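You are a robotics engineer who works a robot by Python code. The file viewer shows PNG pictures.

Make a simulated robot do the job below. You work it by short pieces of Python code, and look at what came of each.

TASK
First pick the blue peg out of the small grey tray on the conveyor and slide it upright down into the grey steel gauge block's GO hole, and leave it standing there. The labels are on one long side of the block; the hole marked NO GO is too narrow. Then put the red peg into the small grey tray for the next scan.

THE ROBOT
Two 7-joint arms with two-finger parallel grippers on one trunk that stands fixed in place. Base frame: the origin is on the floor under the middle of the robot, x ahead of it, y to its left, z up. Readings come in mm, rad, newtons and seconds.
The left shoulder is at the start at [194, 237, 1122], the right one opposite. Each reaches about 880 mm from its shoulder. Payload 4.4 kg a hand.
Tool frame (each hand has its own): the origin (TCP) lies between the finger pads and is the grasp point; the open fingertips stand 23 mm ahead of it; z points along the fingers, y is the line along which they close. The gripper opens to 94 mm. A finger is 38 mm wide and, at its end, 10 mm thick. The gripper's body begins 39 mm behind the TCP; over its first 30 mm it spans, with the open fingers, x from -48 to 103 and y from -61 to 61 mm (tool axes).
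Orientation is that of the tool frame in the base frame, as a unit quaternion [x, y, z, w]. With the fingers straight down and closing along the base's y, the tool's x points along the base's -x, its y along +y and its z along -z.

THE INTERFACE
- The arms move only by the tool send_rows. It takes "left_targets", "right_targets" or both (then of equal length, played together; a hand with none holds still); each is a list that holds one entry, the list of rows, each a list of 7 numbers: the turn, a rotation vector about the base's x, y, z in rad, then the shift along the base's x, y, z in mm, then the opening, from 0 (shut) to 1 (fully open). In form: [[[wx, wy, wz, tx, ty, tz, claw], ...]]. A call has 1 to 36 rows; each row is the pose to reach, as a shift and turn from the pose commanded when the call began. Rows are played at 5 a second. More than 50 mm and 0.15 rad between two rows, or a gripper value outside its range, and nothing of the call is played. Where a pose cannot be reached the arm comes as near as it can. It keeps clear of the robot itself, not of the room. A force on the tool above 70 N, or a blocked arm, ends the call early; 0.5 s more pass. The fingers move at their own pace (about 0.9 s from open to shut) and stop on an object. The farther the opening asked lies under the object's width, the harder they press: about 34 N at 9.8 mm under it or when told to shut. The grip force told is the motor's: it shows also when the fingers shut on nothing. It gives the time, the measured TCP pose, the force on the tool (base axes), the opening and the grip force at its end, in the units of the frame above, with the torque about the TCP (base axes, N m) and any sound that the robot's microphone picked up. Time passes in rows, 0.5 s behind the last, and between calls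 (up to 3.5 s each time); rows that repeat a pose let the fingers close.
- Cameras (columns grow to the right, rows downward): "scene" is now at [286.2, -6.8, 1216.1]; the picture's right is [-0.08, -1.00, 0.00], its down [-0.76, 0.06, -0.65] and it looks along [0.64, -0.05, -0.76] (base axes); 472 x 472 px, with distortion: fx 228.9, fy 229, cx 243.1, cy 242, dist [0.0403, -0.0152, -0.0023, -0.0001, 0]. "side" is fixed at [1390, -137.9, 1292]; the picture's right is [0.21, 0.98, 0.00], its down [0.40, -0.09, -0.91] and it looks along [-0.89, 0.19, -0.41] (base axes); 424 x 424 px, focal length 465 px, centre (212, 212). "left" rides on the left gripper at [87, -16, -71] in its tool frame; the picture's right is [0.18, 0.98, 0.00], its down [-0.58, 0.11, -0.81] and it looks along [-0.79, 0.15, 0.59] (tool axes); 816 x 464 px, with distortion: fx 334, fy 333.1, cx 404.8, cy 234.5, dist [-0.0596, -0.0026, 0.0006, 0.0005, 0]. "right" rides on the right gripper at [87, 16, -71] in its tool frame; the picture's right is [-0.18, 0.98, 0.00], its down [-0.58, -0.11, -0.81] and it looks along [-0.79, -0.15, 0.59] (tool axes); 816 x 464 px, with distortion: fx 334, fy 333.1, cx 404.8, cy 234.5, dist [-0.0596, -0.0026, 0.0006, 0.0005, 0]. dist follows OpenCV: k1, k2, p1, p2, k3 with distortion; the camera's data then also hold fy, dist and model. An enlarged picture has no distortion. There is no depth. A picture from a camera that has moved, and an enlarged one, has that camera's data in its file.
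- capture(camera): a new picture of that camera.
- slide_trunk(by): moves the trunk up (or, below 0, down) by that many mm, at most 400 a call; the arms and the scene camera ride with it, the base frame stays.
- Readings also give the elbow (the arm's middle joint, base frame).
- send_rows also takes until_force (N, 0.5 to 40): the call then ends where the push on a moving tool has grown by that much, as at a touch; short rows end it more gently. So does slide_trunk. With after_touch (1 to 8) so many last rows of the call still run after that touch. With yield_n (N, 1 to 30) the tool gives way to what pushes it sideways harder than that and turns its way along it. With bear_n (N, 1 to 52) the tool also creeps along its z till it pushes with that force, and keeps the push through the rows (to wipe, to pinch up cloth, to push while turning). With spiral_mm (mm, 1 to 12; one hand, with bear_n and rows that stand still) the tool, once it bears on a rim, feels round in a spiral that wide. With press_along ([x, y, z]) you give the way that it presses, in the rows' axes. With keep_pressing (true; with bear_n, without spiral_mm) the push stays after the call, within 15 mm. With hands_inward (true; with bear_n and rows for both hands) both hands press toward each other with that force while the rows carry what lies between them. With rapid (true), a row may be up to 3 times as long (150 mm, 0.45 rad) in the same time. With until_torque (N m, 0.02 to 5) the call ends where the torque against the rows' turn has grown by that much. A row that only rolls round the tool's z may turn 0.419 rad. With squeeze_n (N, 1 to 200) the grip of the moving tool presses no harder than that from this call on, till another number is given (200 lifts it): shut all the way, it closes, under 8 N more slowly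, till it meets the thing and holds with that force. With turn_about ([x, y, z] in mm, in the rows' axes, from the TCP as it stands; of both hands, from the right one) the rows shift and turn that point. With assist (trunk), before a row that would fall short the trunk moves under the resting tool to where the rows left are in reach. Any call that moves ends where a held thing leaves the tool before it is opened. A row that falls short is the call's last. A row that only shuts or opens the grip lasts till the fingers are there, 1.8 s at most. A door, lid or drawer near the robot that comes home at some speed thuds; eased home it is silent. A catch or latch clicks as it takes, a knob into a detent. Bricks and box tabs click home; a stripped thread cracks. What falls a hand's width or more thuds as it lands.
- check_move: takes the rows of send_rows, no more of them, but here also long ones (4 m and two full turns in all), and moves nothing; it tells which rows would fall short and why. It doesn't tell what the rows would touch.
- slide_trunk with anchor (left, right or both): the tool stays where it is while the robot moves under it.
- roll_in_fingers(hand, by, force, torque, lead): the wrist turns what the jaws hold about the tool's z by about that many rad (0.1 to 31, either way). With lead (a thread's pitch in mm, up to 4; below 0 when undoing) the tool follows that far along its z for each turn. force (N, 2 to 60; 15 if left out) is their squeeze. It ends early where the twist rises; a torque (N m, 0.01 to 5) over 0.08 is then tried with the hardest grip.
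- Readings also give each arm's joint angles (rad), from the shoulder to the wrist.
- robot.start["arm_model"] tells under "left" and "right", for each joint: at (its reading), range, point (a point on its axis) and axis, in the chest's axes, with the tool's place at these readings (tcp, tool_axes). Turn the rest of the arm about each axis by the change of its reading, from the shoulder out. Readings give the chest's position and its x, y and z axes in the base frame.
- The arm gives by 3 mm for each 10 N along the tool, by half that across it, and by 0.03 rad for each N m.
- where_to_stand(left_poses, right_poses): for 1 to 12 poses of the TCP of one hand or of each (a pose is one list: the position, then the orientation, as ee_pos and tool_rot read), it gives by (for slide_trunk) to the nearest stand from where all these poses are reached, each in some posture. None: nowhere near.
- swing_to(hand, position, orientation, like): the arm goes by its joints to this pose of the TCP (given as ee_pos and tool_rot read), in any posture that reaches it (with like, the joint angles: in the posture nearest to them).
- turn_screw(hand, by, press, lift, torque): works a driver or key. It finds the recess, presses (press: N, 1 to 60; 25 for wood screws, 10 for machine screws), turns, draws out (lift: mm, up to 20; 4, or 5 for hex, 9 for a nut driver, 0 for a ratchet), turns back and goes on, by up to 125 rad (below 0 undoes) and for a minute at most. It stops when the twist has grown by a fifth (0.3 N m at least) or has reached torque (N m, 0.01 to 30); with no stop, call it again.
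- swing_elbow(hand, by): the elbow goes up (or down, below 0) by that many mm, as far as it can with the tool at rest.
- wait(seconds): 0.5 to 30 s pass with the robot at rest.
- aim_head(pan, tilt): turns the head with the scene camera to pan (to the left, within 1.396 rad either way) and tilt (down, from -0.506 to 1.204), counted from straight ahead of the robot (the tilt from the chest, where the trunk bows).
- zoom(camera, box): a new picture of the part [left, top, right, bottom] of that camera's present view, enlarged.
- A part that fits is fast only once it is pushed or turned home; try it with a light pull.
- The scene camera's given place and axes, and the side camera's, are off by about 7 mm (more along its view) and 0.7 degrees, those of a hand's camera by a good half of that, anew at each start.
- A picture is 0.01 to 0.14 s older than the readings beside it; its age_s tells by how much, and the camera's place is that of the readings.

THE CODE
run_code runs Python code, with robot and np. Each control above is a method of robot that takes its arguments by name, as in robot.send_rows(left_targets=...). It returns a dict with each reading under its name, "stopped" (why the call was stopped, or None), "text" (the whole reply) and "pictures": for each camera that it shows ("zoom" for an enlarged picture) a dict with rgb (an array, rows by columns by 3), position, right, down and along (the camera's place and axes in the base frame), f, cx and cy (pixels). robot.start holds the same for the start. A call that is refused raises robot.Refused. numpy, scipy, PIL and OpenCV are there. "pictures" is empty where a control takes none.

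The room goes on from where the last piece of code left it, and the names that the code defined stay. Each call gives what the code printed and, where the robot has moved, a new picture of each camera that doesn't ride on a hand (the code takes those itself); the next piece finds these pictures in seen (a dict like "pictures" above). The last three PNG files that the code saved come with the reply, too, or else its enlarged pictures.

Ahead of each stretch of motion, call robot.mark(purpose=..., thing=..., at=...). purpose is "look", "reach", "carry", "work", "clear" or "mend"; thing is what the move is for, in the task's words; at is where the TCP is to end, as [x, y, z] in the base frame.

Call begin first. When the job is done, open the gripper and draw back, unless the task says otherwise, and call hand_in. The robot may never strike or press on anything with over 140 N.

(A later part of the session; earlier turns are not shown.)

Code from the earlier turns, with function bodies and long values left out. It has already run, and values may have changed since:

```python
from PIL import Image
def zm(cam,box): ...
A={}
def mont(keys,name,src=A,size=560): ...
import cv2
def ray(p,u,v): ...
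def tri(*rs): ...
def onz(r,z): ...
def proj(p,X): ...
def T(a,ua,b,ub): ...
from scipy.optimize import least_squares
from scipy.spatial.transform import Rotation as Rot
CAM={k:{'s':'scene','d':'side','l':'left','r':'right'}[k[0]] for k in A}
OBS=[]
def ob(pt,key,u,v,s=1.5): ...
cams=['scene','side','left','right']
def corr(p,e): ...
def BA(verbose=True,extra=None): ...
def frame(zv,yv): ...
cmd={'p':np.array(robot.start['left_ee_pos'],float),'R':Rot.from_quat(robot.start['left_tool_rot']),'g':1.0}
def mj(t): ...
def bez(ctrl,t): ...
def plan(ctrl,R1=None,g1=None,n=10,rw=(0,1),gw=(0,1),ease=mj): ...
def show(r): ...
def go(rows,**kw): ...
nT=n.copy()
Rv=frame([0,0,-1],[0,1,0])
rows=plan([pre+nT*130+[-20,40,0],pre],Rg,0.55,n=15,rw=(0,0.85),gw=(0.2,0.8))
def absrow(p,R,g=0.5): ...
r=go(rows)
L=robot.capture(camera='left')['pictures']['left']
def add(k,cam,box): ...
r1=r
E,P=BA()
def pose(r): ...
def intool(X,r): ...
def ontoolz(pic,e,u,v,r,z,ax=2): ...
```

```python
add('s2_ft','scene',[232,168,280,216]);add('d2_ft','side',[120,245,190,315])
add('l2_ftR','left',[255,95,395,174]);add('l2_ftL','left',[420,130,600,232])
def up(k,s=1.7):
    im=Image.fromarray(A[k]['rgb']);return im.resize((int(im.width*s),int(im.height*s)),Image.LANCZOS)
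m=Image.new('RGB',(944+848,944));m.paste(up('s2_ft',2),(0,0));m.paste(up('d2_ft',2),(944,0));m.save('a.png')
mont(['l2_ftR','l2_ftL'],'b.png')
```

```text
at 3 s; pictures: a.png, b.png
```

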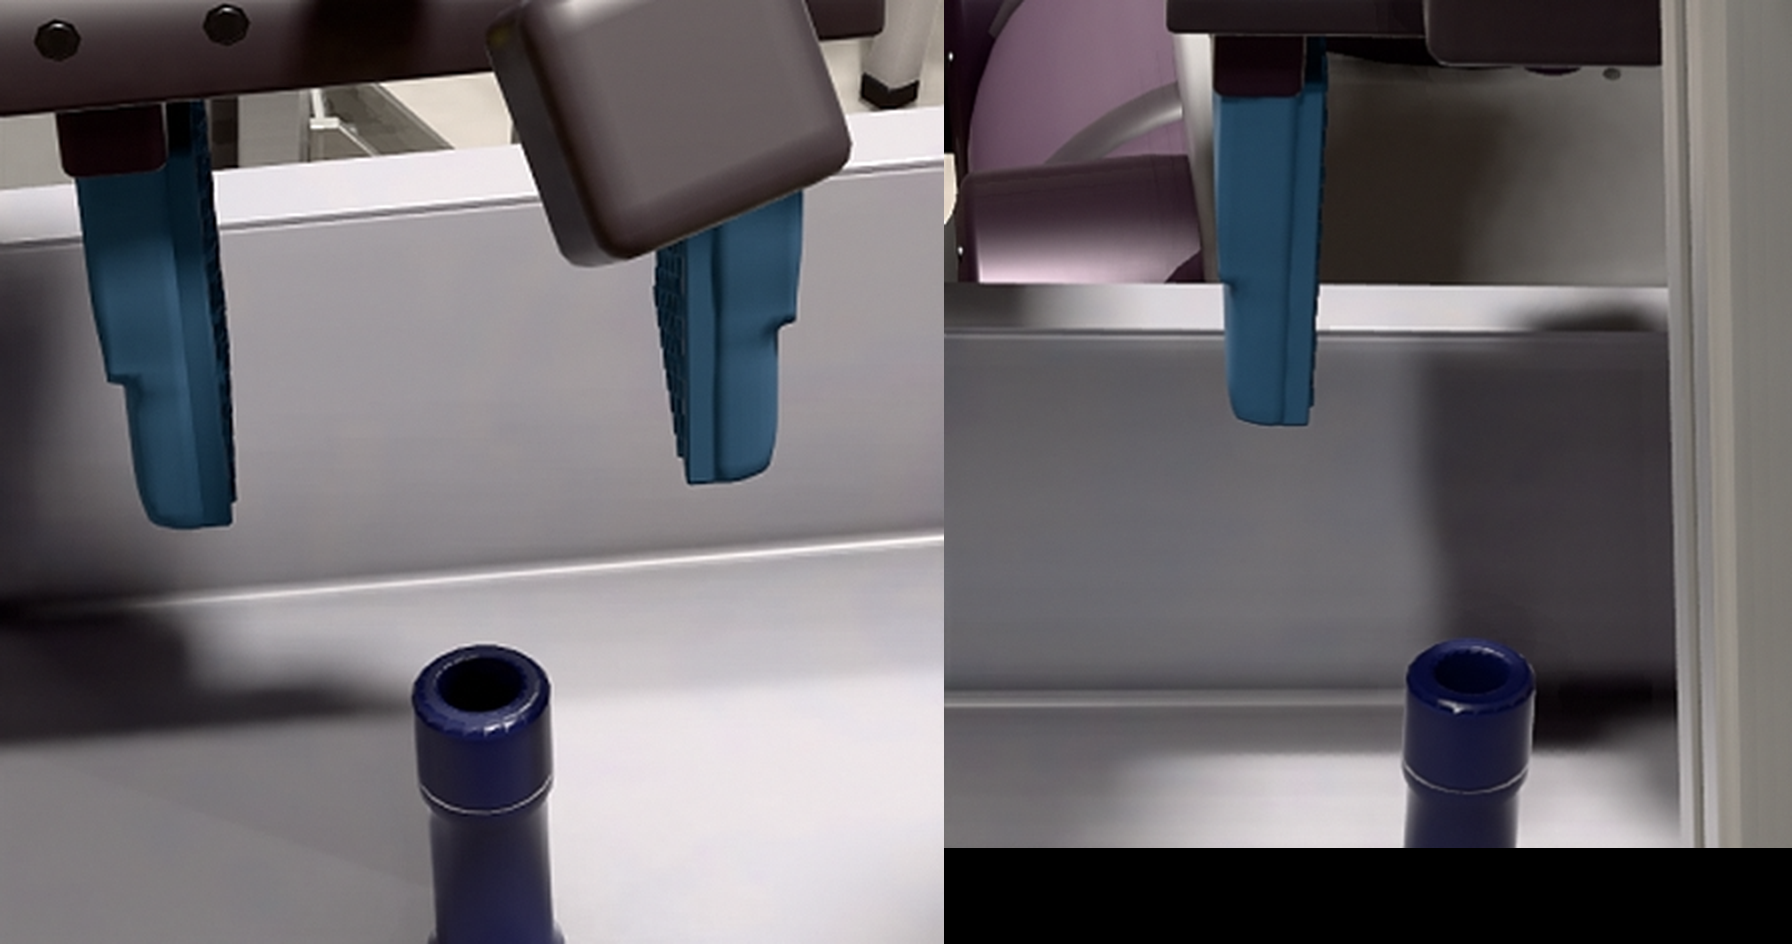

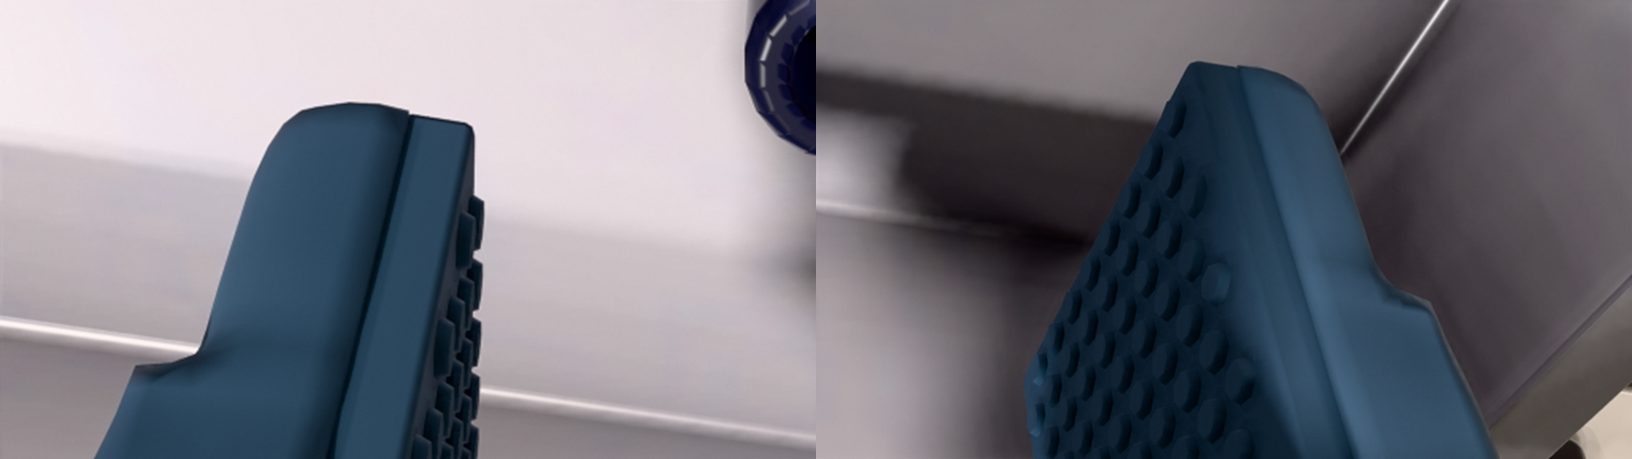

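```python
add('s2_rf','scene',[330,70,472,170]);add('d2_rf','side',[0,80,110,190])
m=Image.new('RGB',(944+848,944));m.paste(up('s2_rf',2),(0,0));m.paste(up('d2_rf',2),(944,0));m.save('a.png')
add('r2_f','right',[140,80,700,395]);mont(['r2_f'],'b.png')
print(r1['right_ee_pos'],r1['right_tool_rot'],r1['right_width'])
```

```text
[584.1, -235.9, 1081.8] [0.0, 1.0, 0.0, 0.0] 94.0
at 3 s; pictures: a.png, b.png
```

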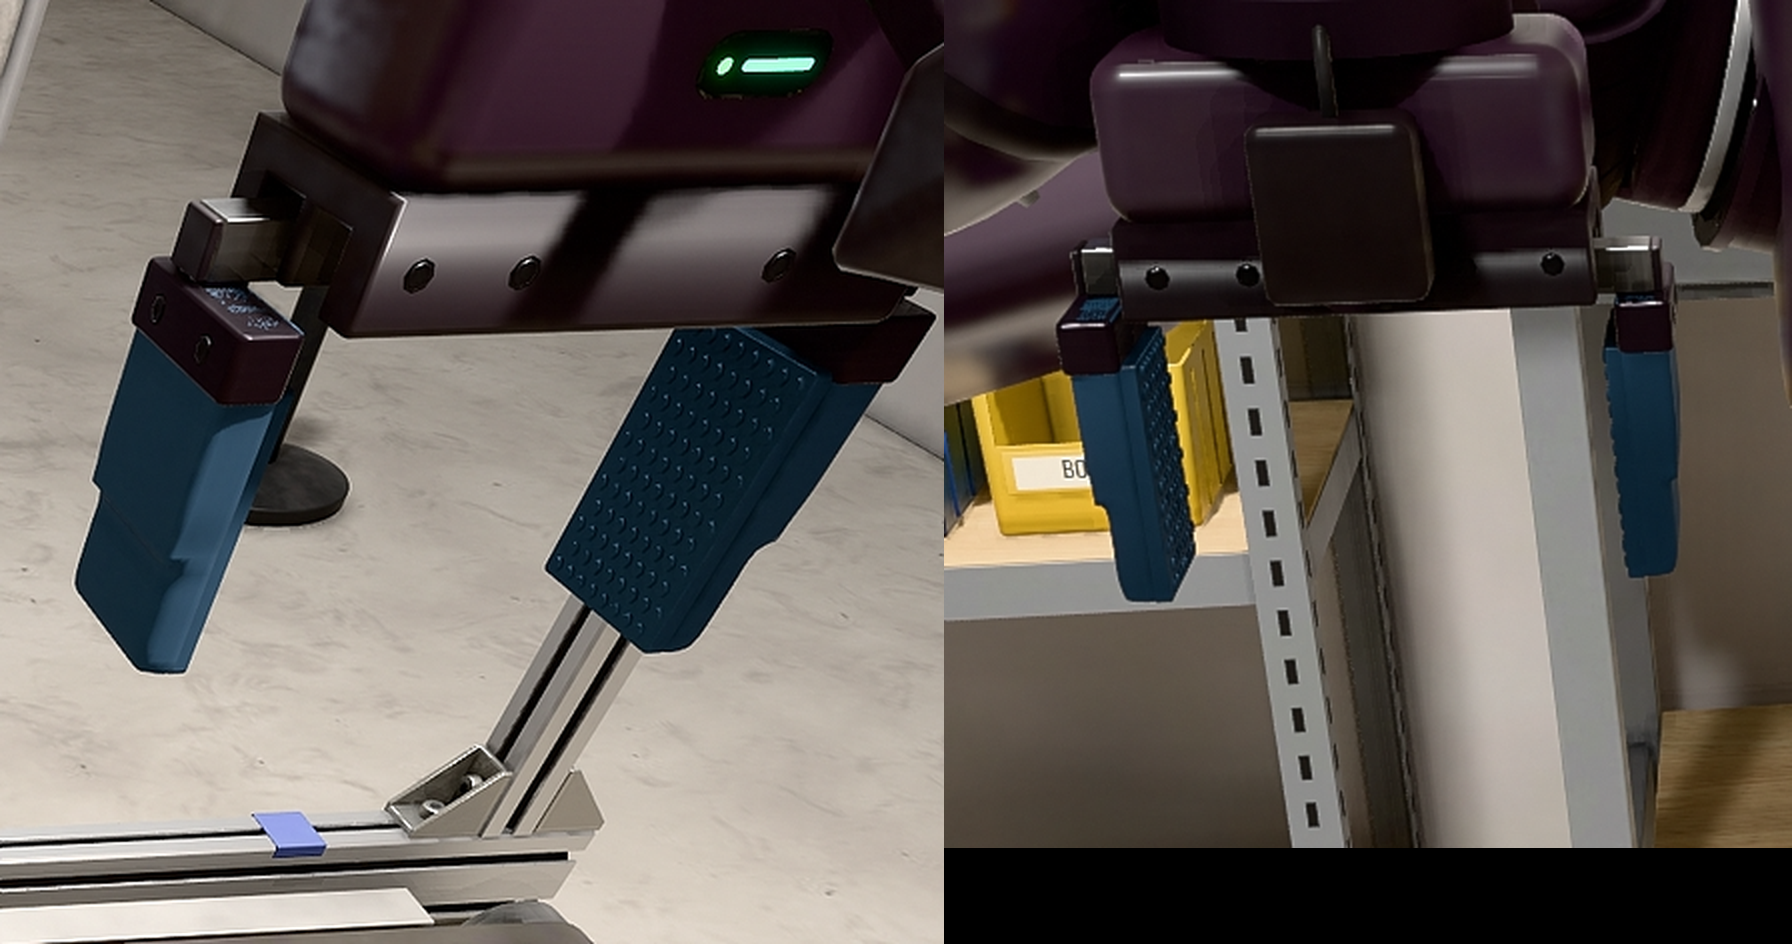

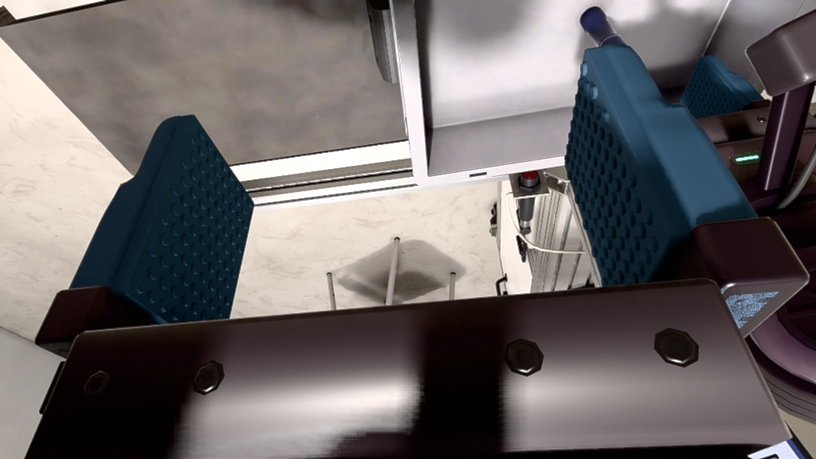

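```python
FT=[] # (key,u,v,reading,hand,sx,sy,sigma)
FT+=[('l2_ftR',472,124,r1,'left',1,-1,5),('s2_ft',345,241.5,r1,'left',1,-1,2),('l2_ftL',377,62,r1,'left',1,1,5),('s2_ft',115.5,262,r1,'left',1,1,2),('l2_ftL',209,380,r1,'left',-1,1,6),('d2_ft',182,212,r1,'left',-1,-1,2)]
FT+=[('s2_rf',93.5,335.5,r1,'right',1,1,2),('s2_rf',322.5,326.5,r1,'right',1,-1,2),('s2_rf',273,285.5,r1,'right',-1,-1,2),('d2_rf',114.5,300,r1,'right',-1,-1,2),('d2_rf',125.5,280,r1,'right',1,-1,2),('d2_rf',342.5,288,r1,'right',-1,1,2)]
FT+=[('r2_f',193,115,r1,'right',1,-1,2),('r2_f',254,202,r1,'right',-1,-1,2),('r2_f',587,49,r1,'right',1,1,2),('r2_f',565,160,r1,'right',-1,1,3)]
def BA2(verbose=True):
    names=sorted({o[0] for o in OBS})
    X0=[tri(*[ray(A[o[1]],o[2],o[3]) for o in OBS if o[0]==n])[0] for n in names]
    sig={'scene':[4,4,6,.007,.007,.007],'side':[4,4,6,.007,.007,.007],'left':[2.5,2.5,4,.004,.004,.004],'right':[2.5,2.5,4,.004,.004,.004]}
    def un(x): return {c:x[6*i:6*i+6] for i,c in enumerate(cams)},{n:x[27+3*i:30+3*i] for i,n in enumerate(names)},x[24:27]
    def f(x):
        E,P,F=un(x);r=[]
        C={k:corr(A[k],E[CAM[k]]) for k in {o[1] for o in OBS}|{o[0] for o in FT}}
        for n,k,u,v,s in OBS: r+=list((proj(C[k],P[n])-[u,v])/s)
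        for k,u,v,rd,h,sx,sy,s in FT:
            X=np.array(rd[h+'_ee_pos'])+Rot.from_quat(rd[h+'_tool_rot']).apply([sx*(18.5+F[0]),sy*(rd[h+'_width']/2+0.8+F[1]),23+F[2]])
            r+=list((proj(C[k],X)-[u,v])/s)
        for c in cams: r+=list(E[c]/np.array(sig[c]))
        r+=list(F/np.array([1,1,1.]))
        return np.array(r)
    s=least_squares(f,np.r_[np.zeros(27),np.ravel(X0)],x_scale='jac',loss='soft_l1')
    E,P,F=un(s.x);cov=np.linalg.inv(s.jac.T@s.jac);sd=np.sqrt(np.diag(cov))
    if verbose:
        for c in cams: print(c,E[c][:3].round(1),np.degrees(E[c][3:]).round(2))
        print('F',F.round(2))
        for i,n in enumerate(names): print(n,P[n].round(1),sd[27+3*i:30+3*i].round(1))
        r=s.fun[:2*(len(OBS)+len(FT))].reshape(-1,2)
        print('rms',np.sqrt((r**2).mean()).round(2),[(o[0],o[1],rr.round(1).tolist()) for o,rr in zip(OBS+FT,r) if np.abs(rr).max()>1.5])
    return E,P
E,P=BA2()
print('BT tool',intool(P['BT'],r1),'BB',intool(P['BB'],r1))
tc=np.array([P[k] for k in ['tNL','tFL','tNR','tFR']]);c=tc.mean(0)
n=np.linalg.svd(tc-c)[2][2];n*=np.sign(n[2]);print(n,pose(r1)[1].apply([0,0,-1]))
```

```text
scene [ 4.3  0.7 -1.3] [0.32 0.01 0.08]
side [-0.6  1.6 -1.9] [ 0.28 -0.18 -0.69]
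left [-2.4 -1.8  9. ] [-0.16  0.2   0.  ]
right [-1.5  0.9  2.8] [-0.23 -0.22  0.2 ]
F [-0.12  0.33 -0.2 ]
BB [733.4 -87.2 781.7] [0.7 0.5 1.3]
BT [733.8 -82.1 839.3] [0.5 0.3 1.1]
GO [788.1 251.9 783.9] [0.9 0.5 1.3]
NOGO [788.1 311.8 784. ] [1.1 0.6 1.4]
RT [767.4 143.9 808. ] [0.7 0.4 1.2]
bFL [812.2 365.9 783.5] [1.2 0.7 1.5]
bFR [812.8 198.2 782.7] [0.9 0.6 1.2]
bNL [763.6 365.6 783.7] [1.2 0.6 1.5]
bNR [764.5 197.9 783.1] [0.8 0.5 1.2]
tFL [836.9  31.6 835.7] [1.6 1.2 1.5]
tFR [ 820.8 -239.8  859.6] [0.9 0.7 1.2]
tNL [665.   41.4 835. ] [0.7 0.6 1.2]
tNR [ 650.7 -230.3  856.6] [0.7 0.6 1.4]
rms 0.54 [('BT', 'l_blue2', [0.5, 1.6]), ('tNR', 's_tray', [-2.0, 0.1]), ('tNR', 'd_tray', [0.8, 2.5]), ('d2_rf', 125.5, [0.1, -2.0])]
BT tool [-4.3 -2.  70.3] BB [ -3.7  -2.  128.1]
[-0.00590906  0.08384675  0.99646114] [-0.00352742  0.08801575  0.99611284]
at 3 s; pictures: none, as the robot has not moved
```

```python
o,d=ray(corr(A['l_blk2'],E['left']),295,240)
ts=np.linspace(500,700,2001);pp=o+ts[:,None]*d;ins=np.linalg.norm(pp[:,:2]-P['GO'][:2],axis=1)<10
print('hole floor approx',pp[ins][-1])
def sync(r): cmd['p']=np.array(r['left_ee_pos'],float)
sync(r1)
tgt=P['BT']-nT*1.0
rows=plan([tgt+nT*45,tgt],None,0.42,n=7)
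rows+= [rows[-1][:6]+[0.0]]
robot.mark(purpose='reach',thing='blue peg',at=[float(x) for x in tgt.round(1)])
r2=go(rows,squeeze_n=30)
print(r2['text'])
add('l3','left',[280,60,580,300]);add('s3','scene',[232,178,285,231]);add('d3','side',[125,265,205,345])
mont(['l3'],'a.png');mont(['s3','d3'],'b.png')
```

```text
hole floor approx [797.95729299 253.57423513 759.8330727 ]
{'stopped': None, 'clock': 6.1, 'left_ee_pos': [734.1, -83.1, 838.5], 'left_tool_rot': [0.027, 0.999, -0.043, 0.002], 'left_force': [-0.6, -0.9, 0.1], 'left_torque': [-0.02, -0.01, 0.01], 'left_width': 17.5, 'left_finger_force': 28.1, 'left_joint angles': [1.789, 0.433, -1.292, 1.19, 1.419, -1.388, 1.079], 'left_elbow': [562.5, 232.1, 1040.5]}
clock: 6.1
left_ee_pos: [734.1, -83.1, 838.5]
left_tool_rot: [0.027, 0.999, -0.043, 0.002]
left_force: [-0.6, -0.9, 0.1]
left_torque: [-0.02, -0.01, 0.01]
left_width: 17.5
left_finger_force: 28.1
left_joint angles: [1.789, 0.433, -1.292, 1.19, 1.419, -1.388, 1.079]
left_elbow: [562.5, 232.1, 1040.5]
right_ee_pos: [584.0, -235.7, 1081.8]
right_tool_rot: [0.0, 1.0, 0.0, 0.0]
right_force: [-0.3, -0.3, 0.4]
right_torque: [-0.03, 0.02, -0.03]
right_width: 94.0
right_finger_force: 0.1
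right_joint angles: [1.484, 1.229, -0.504, 2.103, 1.723, -2.009, 1.213]
right_elbow: [444.0, -514.8, 1096.4]
left joints allow a turn about the tool's z of: [4.014, -1.92]
trunk travel left (down, up): [-125.0, 263.0]
chest position: [145.8, -0.4, 1117.4]
chest axes: [[0.8961, 0.0, -0.4439], [0.0, 1.0, 0.0], [0.4439, 0.0, 0.8961]]
head pan, tilt: [-0.082, 0.867]
at 6 s; pictures: scene, side, a.png, b.png
```

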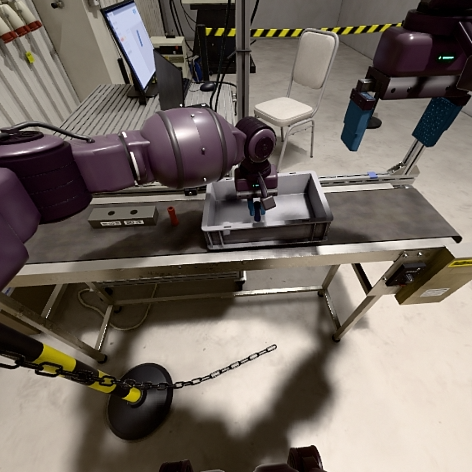

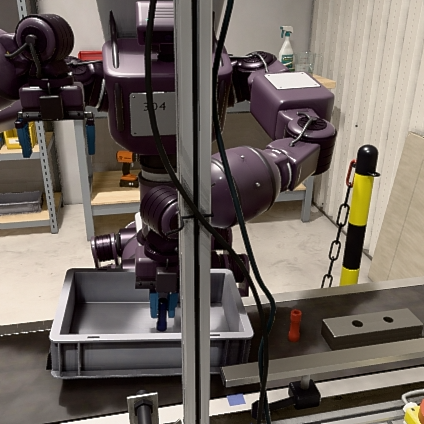

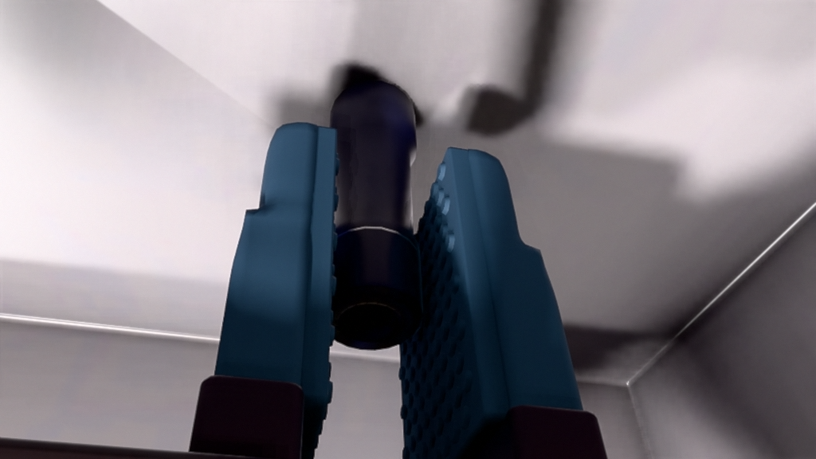

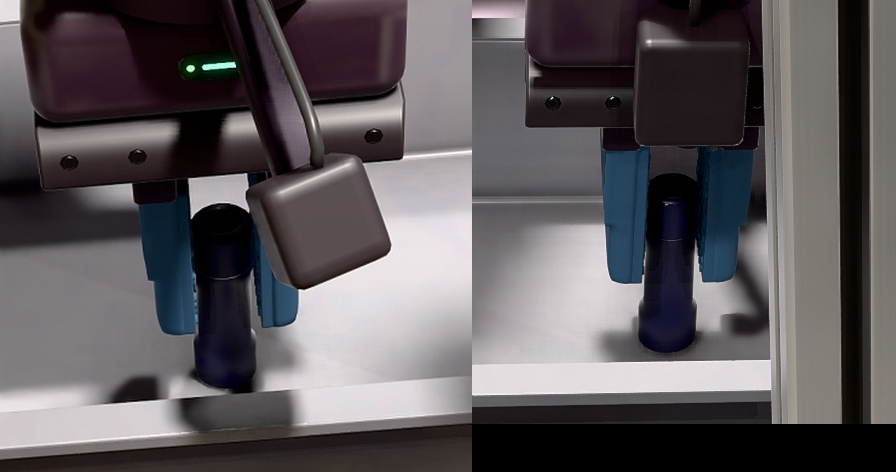

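```python
sync(r2);cmd['R']=pose(r2)[1]
print('peg bottom in tool',intool(P['BB'],r2))
hov=P['GO']+[0,0,57+12]
p0=cmd['p'].copy()
rows=plan([p0+nT*150,[745,-20,975],[788,240,960],hov+[0,0,70],hov],Rv,0.0,n=18,rw=(0.2,0.85))
ra=np.array(rows)
print((p0+ra[:,3:6]-[0,0,57]).round());print(np.linalg.norm(np.diff(ra[:,3:6],axis=0),axis=1).round())
chk=robot.check_move(left_targets=[rows])['text'];print(chk)
bot=p0+ra[:,3:6]-[0,0,57]
ok=bot[(bot[:,1]>10)&(bot[:,1]<95),2].min()>865 and 'every row' in chk
if ok:
    robot.mark(purpose='carry',thing='blue peg',at=[float(x) for x in hov.round(1)])
    r3=go(rows)
    L=robot.capture(camera='left')['pictures']['left'];Image.fromarray(L['rgb']).save('c.png')
    add('l4','left',[330,40,500,136]);add('s4','scene',[110,183,160,233]);add('d4','side',[322,280,392,350])
    mont(['l4'],'a.png');m=Image.new('RGB',(944+848,944));m.paste(up('s4',2),(0,0));m.paste(up('d4',2),(944,0));m.save('b.png')
```

```text
peg bottom in tool [ 0.8  0.8 56.9]
[[734. -83. 786.]
 [734. -81. 797.]
 [734. -78. 816.]
 [735. -72. 839.]
 [737. -58. 865.]
 [741. -34. 885.]
 [747.  -0. 897.]
 [753.  37. 902.]
 [760.  75. 901.]
 [766. 113. 898.]
 [772. 149. 891.]
 [778. 183. 882.]
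 [782. 213. 869.]
 [786. 236. 851.]
 [788. 248. 830.]
 [788. 251. 812.]
 [788. 252. 800.]
 [788. 252. 796.]]
[12. 19. 24. 29. 33. 36. 38. 39. 39. 38. 36. 33. 29. 24. 19. 12.  4.]
every row is in reach
{'stopped': None, 'clock': 10.1, 'left_ee_pos': [784.9, 251.2, 853.7], 'left_tool_rot': [0.003, 1.0, -0.002, 0.002], 'left_force': [-0.3, -0.3, 0.3], 'left_torque': [0.01, 0.0, -0.03], 'left_width': 17.4, 'left_finger_force': 27.9, 'left_joint angles': [1.641, 1.028, -1.236, 1.353, 1.492, -1.407, 0.686], 'left_elbow': [502.0, 444.4, 1074.8]}
at 10 s; pictures: scene, side, c.png, a.png, b.png
```

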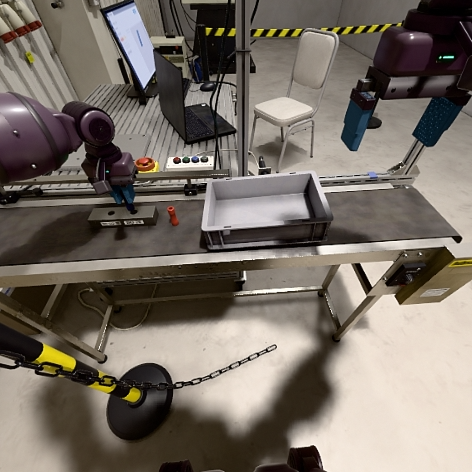

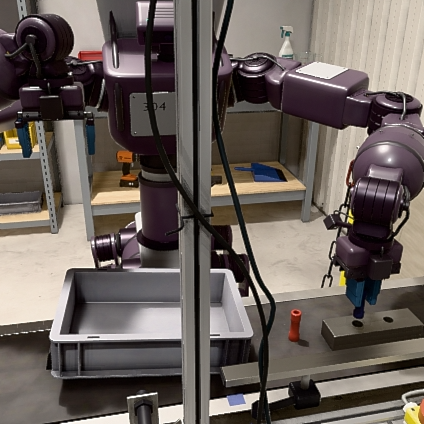

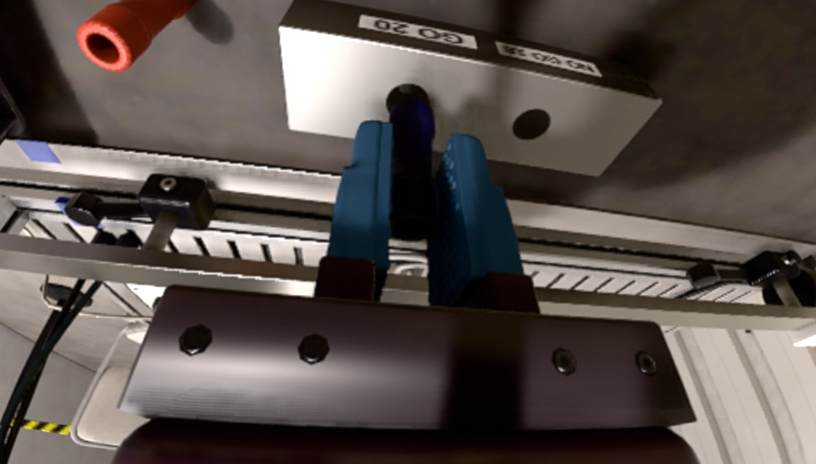

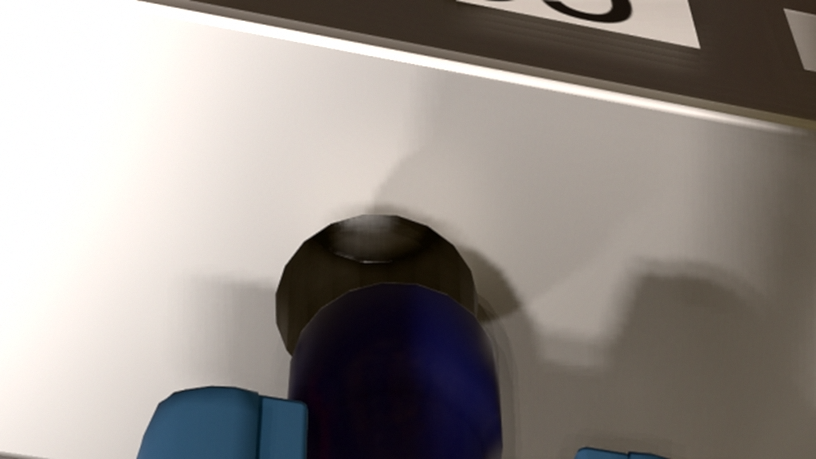

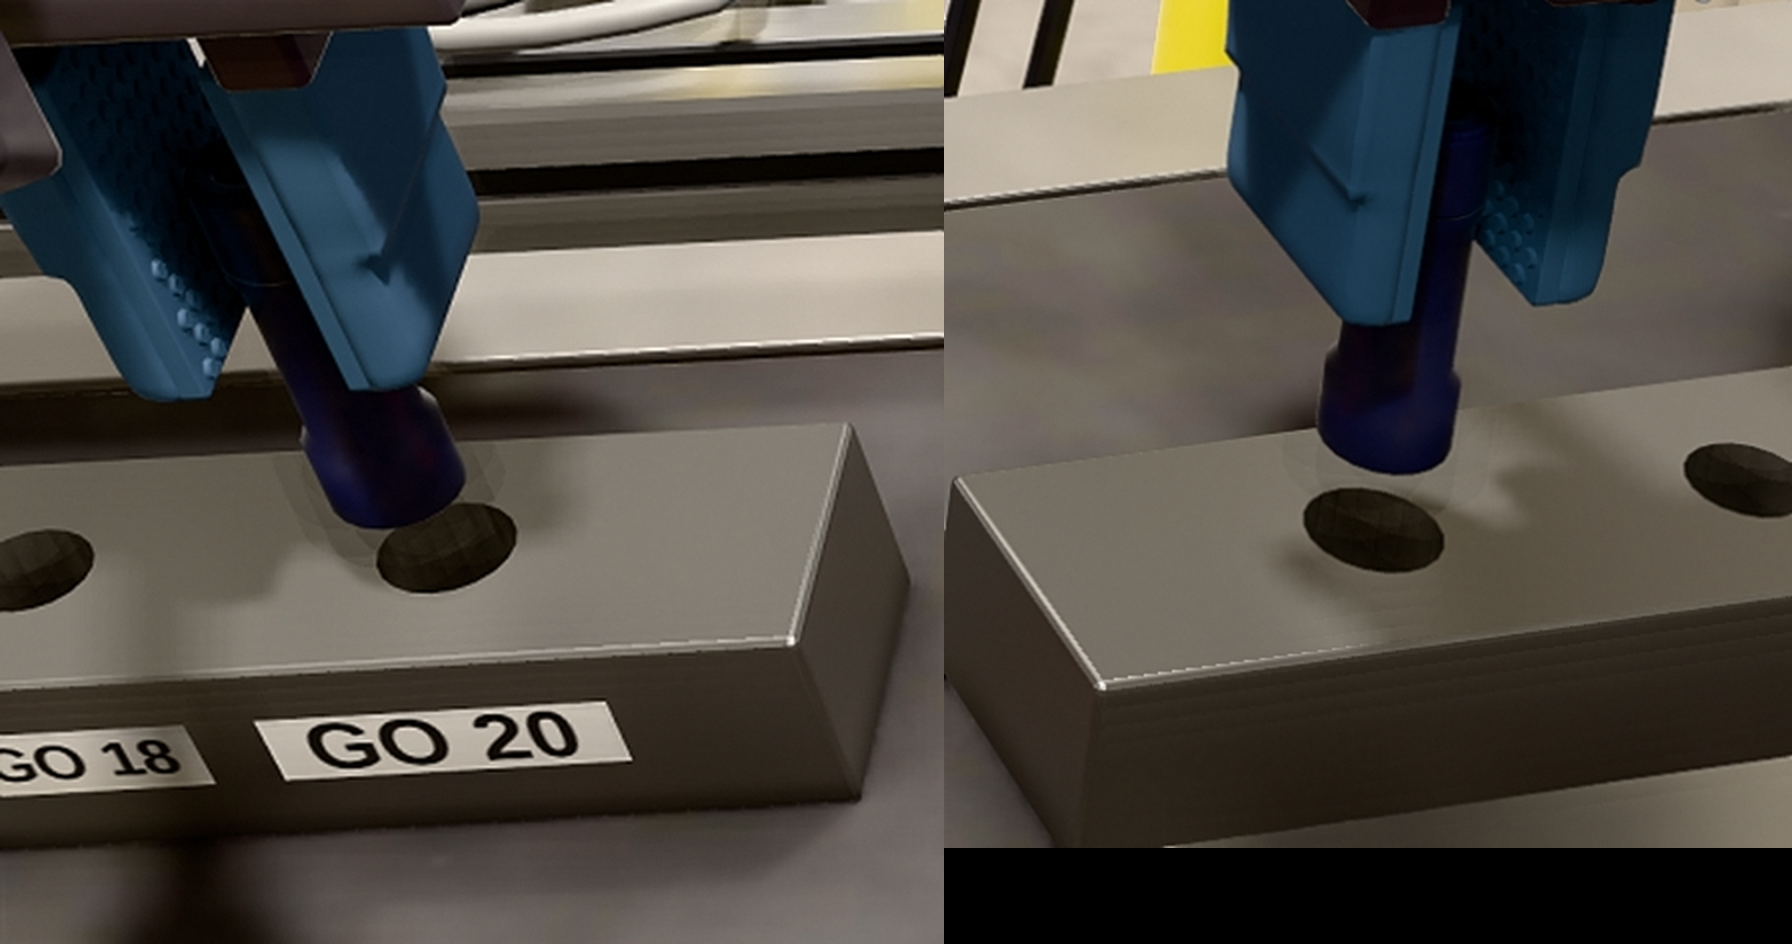

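```python
from scipy.ndimage import map_coordinates,gaussian_filter
def circ(c,rad,th): return np.array(c)+rad*np.c_[np.cos(th),np.sin(th),0*th]
def edges(k,c,rad,ths,w=8,sign=1):
    p=corr(A[k],E[CAM[k]]);g=gaussian_filter(A[k]['rgb'][...,:2].astype(float).mean(2),0.8);out=[]
    for th in ths:
        a,b,d=[proj(p,X) for X in circ(c,rad,np.array([th,th-.01,th+.01]))];t=d-b;nn=np.array([t[1],-t[0]]);nn/=np.linalg.norm(nn)
        if nn@(a-proj(p,c))<0: nn=-nn
        s=np.arange(-w,w,.1);v=map_coordinates(g,[a[1]+s*nn[1]-.5,a[0]+s*nn[0]-.5],order=3,mode='nearest')
        gr=np.gradient(v)*sign;i=gr.argmax();out.append(a+s[i]*nn)
    return np.array(out)
def fitc(pts,c0,rad0,fixz=None):
    rs=[ray(corr(A[k],E[CAM[k]]),*q) for k in pts for q in pts[k]]
    O=np.array([r[0] for r in rs]);D=np.array([r[1] for r in rs])
    def f(x):
        z=x[2] if fixz is None else fixz
        Q=O+D*((z-O[:,2])/D[:,2])[:,None];return np.linalg.norm(Q[:,:2]-x[:2],axis=1)-x[3]
    s=least_squares(f,[*c0,rad0],loss='soft_l1',f_scale=.15);return s.x.round(2),np.median(np.abs(s.fun)).round(2)
hp={'l4':[(276,305),(284,268),(303,241),(332,223),(365,215),(400,216),(436,231),(462,256),(474,288),(283,340)],
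 's4':np.array([(377,566),(395,587),(430,593),(480,579),(510,552),(516,528),(495,506),(465,503)])/2,
 'd4':(np.array([(1304,520),(1318,496),(1355,488),(1410,501),(1443,538),(1430,564),(1392,572),(1335,557)])-[944,0])/2}
pp={'l4':[(297,345),(320,312),(350,293),(385,283),(420,285),(455,299),(480,324),(493,352)],
 's4':np.array([(335,510),(350,522),(385,528),(420,521),(450,503),(465,480)])/2,
 'd4':(np.array([(1318,430),(1328,449),(1355,466),(1395,473),(1430,468),(1448,455)])-[944,0])/2}
H,eh=fitc(hp,P['GO'],10);B,eb=fitc(pp,P['GO']+[0,0,13],9.5);print(H,eh,B,eb)
rad=np.radians
hp2={'l4':edges('l4',H[:3],H[3],rad(np.arange(100,275,6)),10),'s4':edges('s4',H[:3],H[3],rad(np.arange(110,360,8)),5),'d4':edges('d4',H[:3],H[3],rad(np.arange(0,360,10)),5)}
pp2={'s4':edges('s4',B[:3],B[3],rad(np.arange(135,285,8)),4),'d4':edges('d4',B[:3],B[3],rad(np.arange(-100,50,8)),4),'l4':pp['l4']}
H,eh=fitc(hp2,H[:3],10);B,eb=fitc(pp2,B[:3],9.5);print(H,eh,B,eb,'diff',H-B)
for pair in [('l4','s4'),('l4','d4'),('s4','d4')]:
    h=fitc({k:hp2[k] for k in pair},H[:3],10)[0];b=fitc({k:pp2[k] for k in pair},B[:3],9.5)[0];print(pair,h,b,(h-b).round(2))
print('foot in tool',intool(B[:3],r3))
ims=[]
for k in ['l4','s4','d4']:
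    im=np.clip(255*(A[k]['rgb']/255.)**0.6,0,255).astype(np.uint8).copy();p=corr(A[k],E[CAM[k]])
    top=pose(r3)[0]
    for c_,r_,col in [(H[:3],H[3],(255,0,0)),(B[:3],B[3],(0,255,0)),(top+[0,0,0],8.9,(255,255,0)),(top+[0,0,-14],9.0,(0,255,255))]:
        for X in circ(c_,r_,np.linspace(0,6.283,40)):
            u,v=proj(p,X);cv2.circle(im,(int(u),int(v)),1,col,-1)
    ims.append(im)
mont([0,1,2],'a.png',src={i:{'rgb':im} for i,im in enumerate(ims)})
print(r3['text'])
```

```text
[788.5  251.62 783.88   9.78] 0.39 [785.89 252.12 798.36   9.01] 0.25
[788.41 251.79 783.72   9.82] 0.18 [785.63 252.74 797.75   8.78] 0.19 diff [  2.78  -0.95 -14.03   1.04]
('l4', 's4') [788.42 251.29 783.71   9.37] [785.38 252.88 797.98   8.85] [  3.04  -1.59 -14.27   0.52]
('l4', 'd4') [789.13 251.1  784.38   9.95] [786.16 252.08 798.59   9.18] [  2.97  -0.98 -14.21   0.77]
('s4', 'd4') [788.31 251.98 783.63   9.86] [785.56 252.92 797.77   8.88] [  2.75  -0.94 -14.14   0.98]
foot in tool [-0.5  1.8 55.9]
clock: 10.1
left_ee_pos: [784.9, 251.2, 853.7]
left_tool_rot: [0.003, 1.0, -0.002, 0.002]
left_force: [-0.3, -0.3, 0.3]
left_torque: [0.01, 0.0, -0.03]
left_width: 17.4
left_finger_force: 27.9
left_joint angles: [1.641, 1.028, -1.236, 1.353, 1.492, -1.407, 0.686]
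left_elbow: [502.0, 444.4, 1074.8]
right_ee_pos: [583.9, -235.8, 1082.0]
right_tool_rot: [0.0, 1.0, 0.0, 0.0]
right_force: [0.0, 0.0, 0.6]
right_torque: [0.01, 0.01, 0.02]
right_width: 94.0
right_finger_force: 0.0
right_joint angles: [1.484, 1.229, -0.504, 2.103, 1.723, -2.011, 1.213]
right_elbow: [445.1, -514.4, 1092.0]
left joints allow a turn about the tool's z of: [3.665, -2.269]
trunk travel left (down, up): [-125.0, 263.0]
chest position: [145.9, -0.4, 1117.2]
chest axes: [[0.8959, 0.0001, -0.4443], [0.0, 1.0, 0.0], [0.4443, 0.0, 0.8959]]
head pan, tilt: [-0.082, 0.867]
at 10 s; pictures: a.png
```

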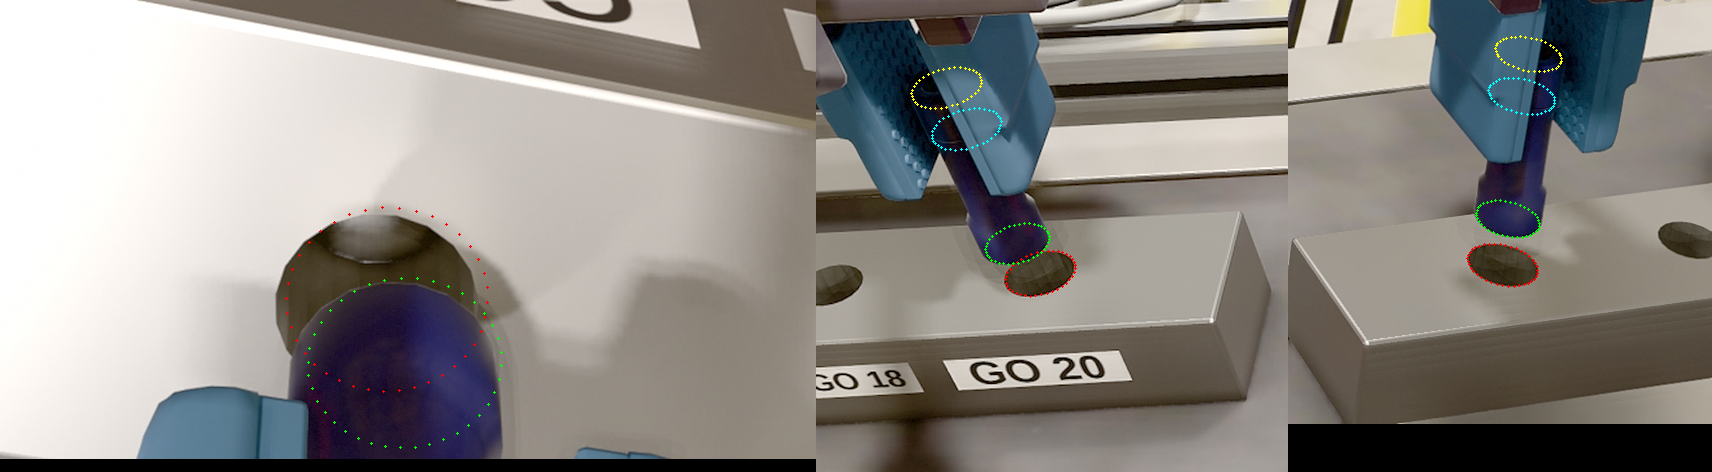

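```python
cap=robot.capture(camera='left');print(cap['text'][:400])
L=cap['pictures']['left'];L0=robot.start['pictures']['left']
p0_,R0_=pose(robot.start)
Mc=lambda p:np.array([p['right'],p['down'],p['along']]).T
Rtc=R0_.inv()*Rot.from_matrix(Mc(L0));ttc=R0_.inv().apply(L0['position']-p0_)
print(ttc)
for pic in [A['l4'],L]:
    Rt=Rot.from_matrix(Mc(pic))*Rtc.inv();print(pic['position']-Rt.apply(ttc),Rt.as_quat().round(4))
add('l4b','left',[310,70,520,260])
im=np.clip(255*(A['l4b']['rgb']/255.)**0.45,0,255).astype(np.uint8).copy();p=corr(A['l4b'],E['left']);pt,Rt=pose(r3)
for z,r_,col in [(-1,8.9,(255,255,0)),(13.5,9,(0,255,255)),(55,9.5,(0,255,0))]:
    for X in circ([0,0,z],r_,np.linspace(0,6.283,40)):
        u,v=proj(p,pt+Rt.apply(X));cv2.circle(im,(int(u),int(v)),1,col,-1)
Image.fromarray(im).resize((1632,918),Image.LANCZOS).save('a.png')
```

```text
taken
[ 87.74118872 -18.04118872 -70.48871762]
[786.32013392 252.64054189 854.80929386] [ 0.0022  1.     -0.0029 -0.    ]
[786.32013392 252.64054189 854.80929386] [ 0.0022  1.     -0.0029 -0.    ]
at 10 s; pictures: a.png
```

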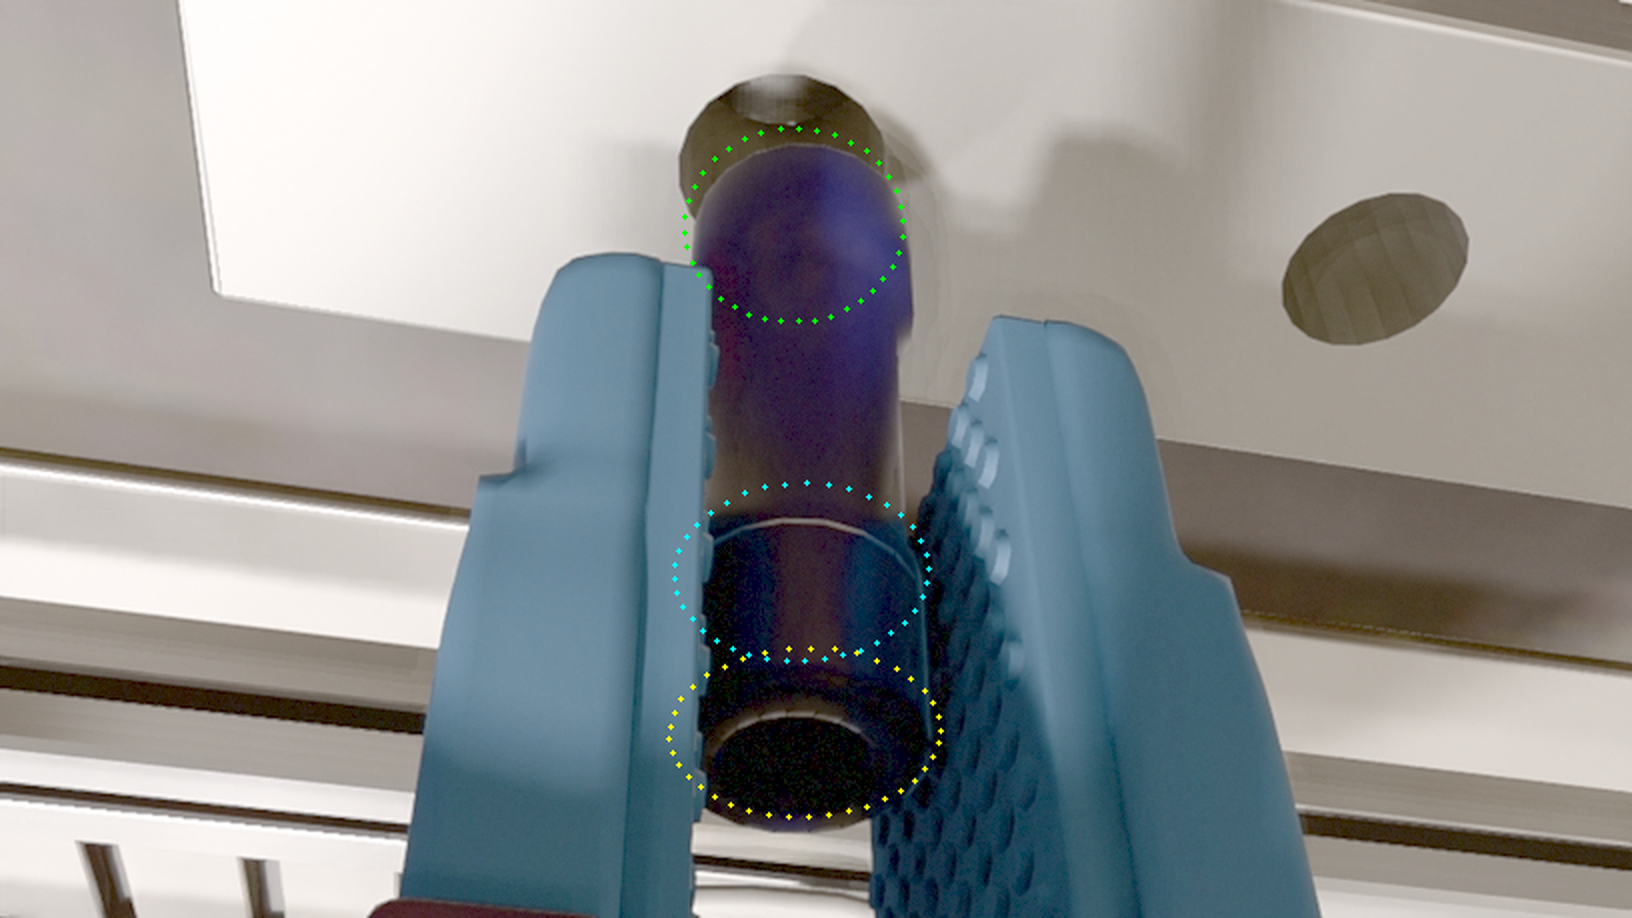

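```python
sync(r3);cmd['R']=pose(r3)[1]
tgt=cmd['p']+[2.8,-1.0,-11.5]
rows=plan([cmd['p']+[2.8,-1.0,-4],tgt],Rv,0.0,n=4)
robot.mark(purpose='carry',thing='blue peg',at=[float(x) for x in tgt.round(1)])
r4=go(rows)
add('l5','left',[330,50,500,146]);add('s5','scene',[114,190,154,230]);add('d5','side',[322,285,392,355])
mont(['l5'],'a.png');m=Image.new('RGB',(944+848,944));m.paste(up('s5',2),(0,0));m.paste(up('d5',2),(944,0));m.save('b.png')
```

```text
{'stopped': None, 'clock': 11.4, 'left_ee_pos': [789.7, 253.0, 842.0], 'left_tool_rot': [-0.003, 1.0, 0.002, 0.002], 'left_force': [0.0, 0.0, -0.2], 'left_torque': [-0.02, 0.0, -0.01], 'left_width': 17.4, 'left_finger_force': 28.3, 'left_joint angles': [1.63, 1.007, -1.243, 1.321, 1.478, -1.396, 0.684], 'left_elbow': [507.7, 439.0, 1066.3]}
at 11 s; pictures: scene, side, a.png, b.png
```

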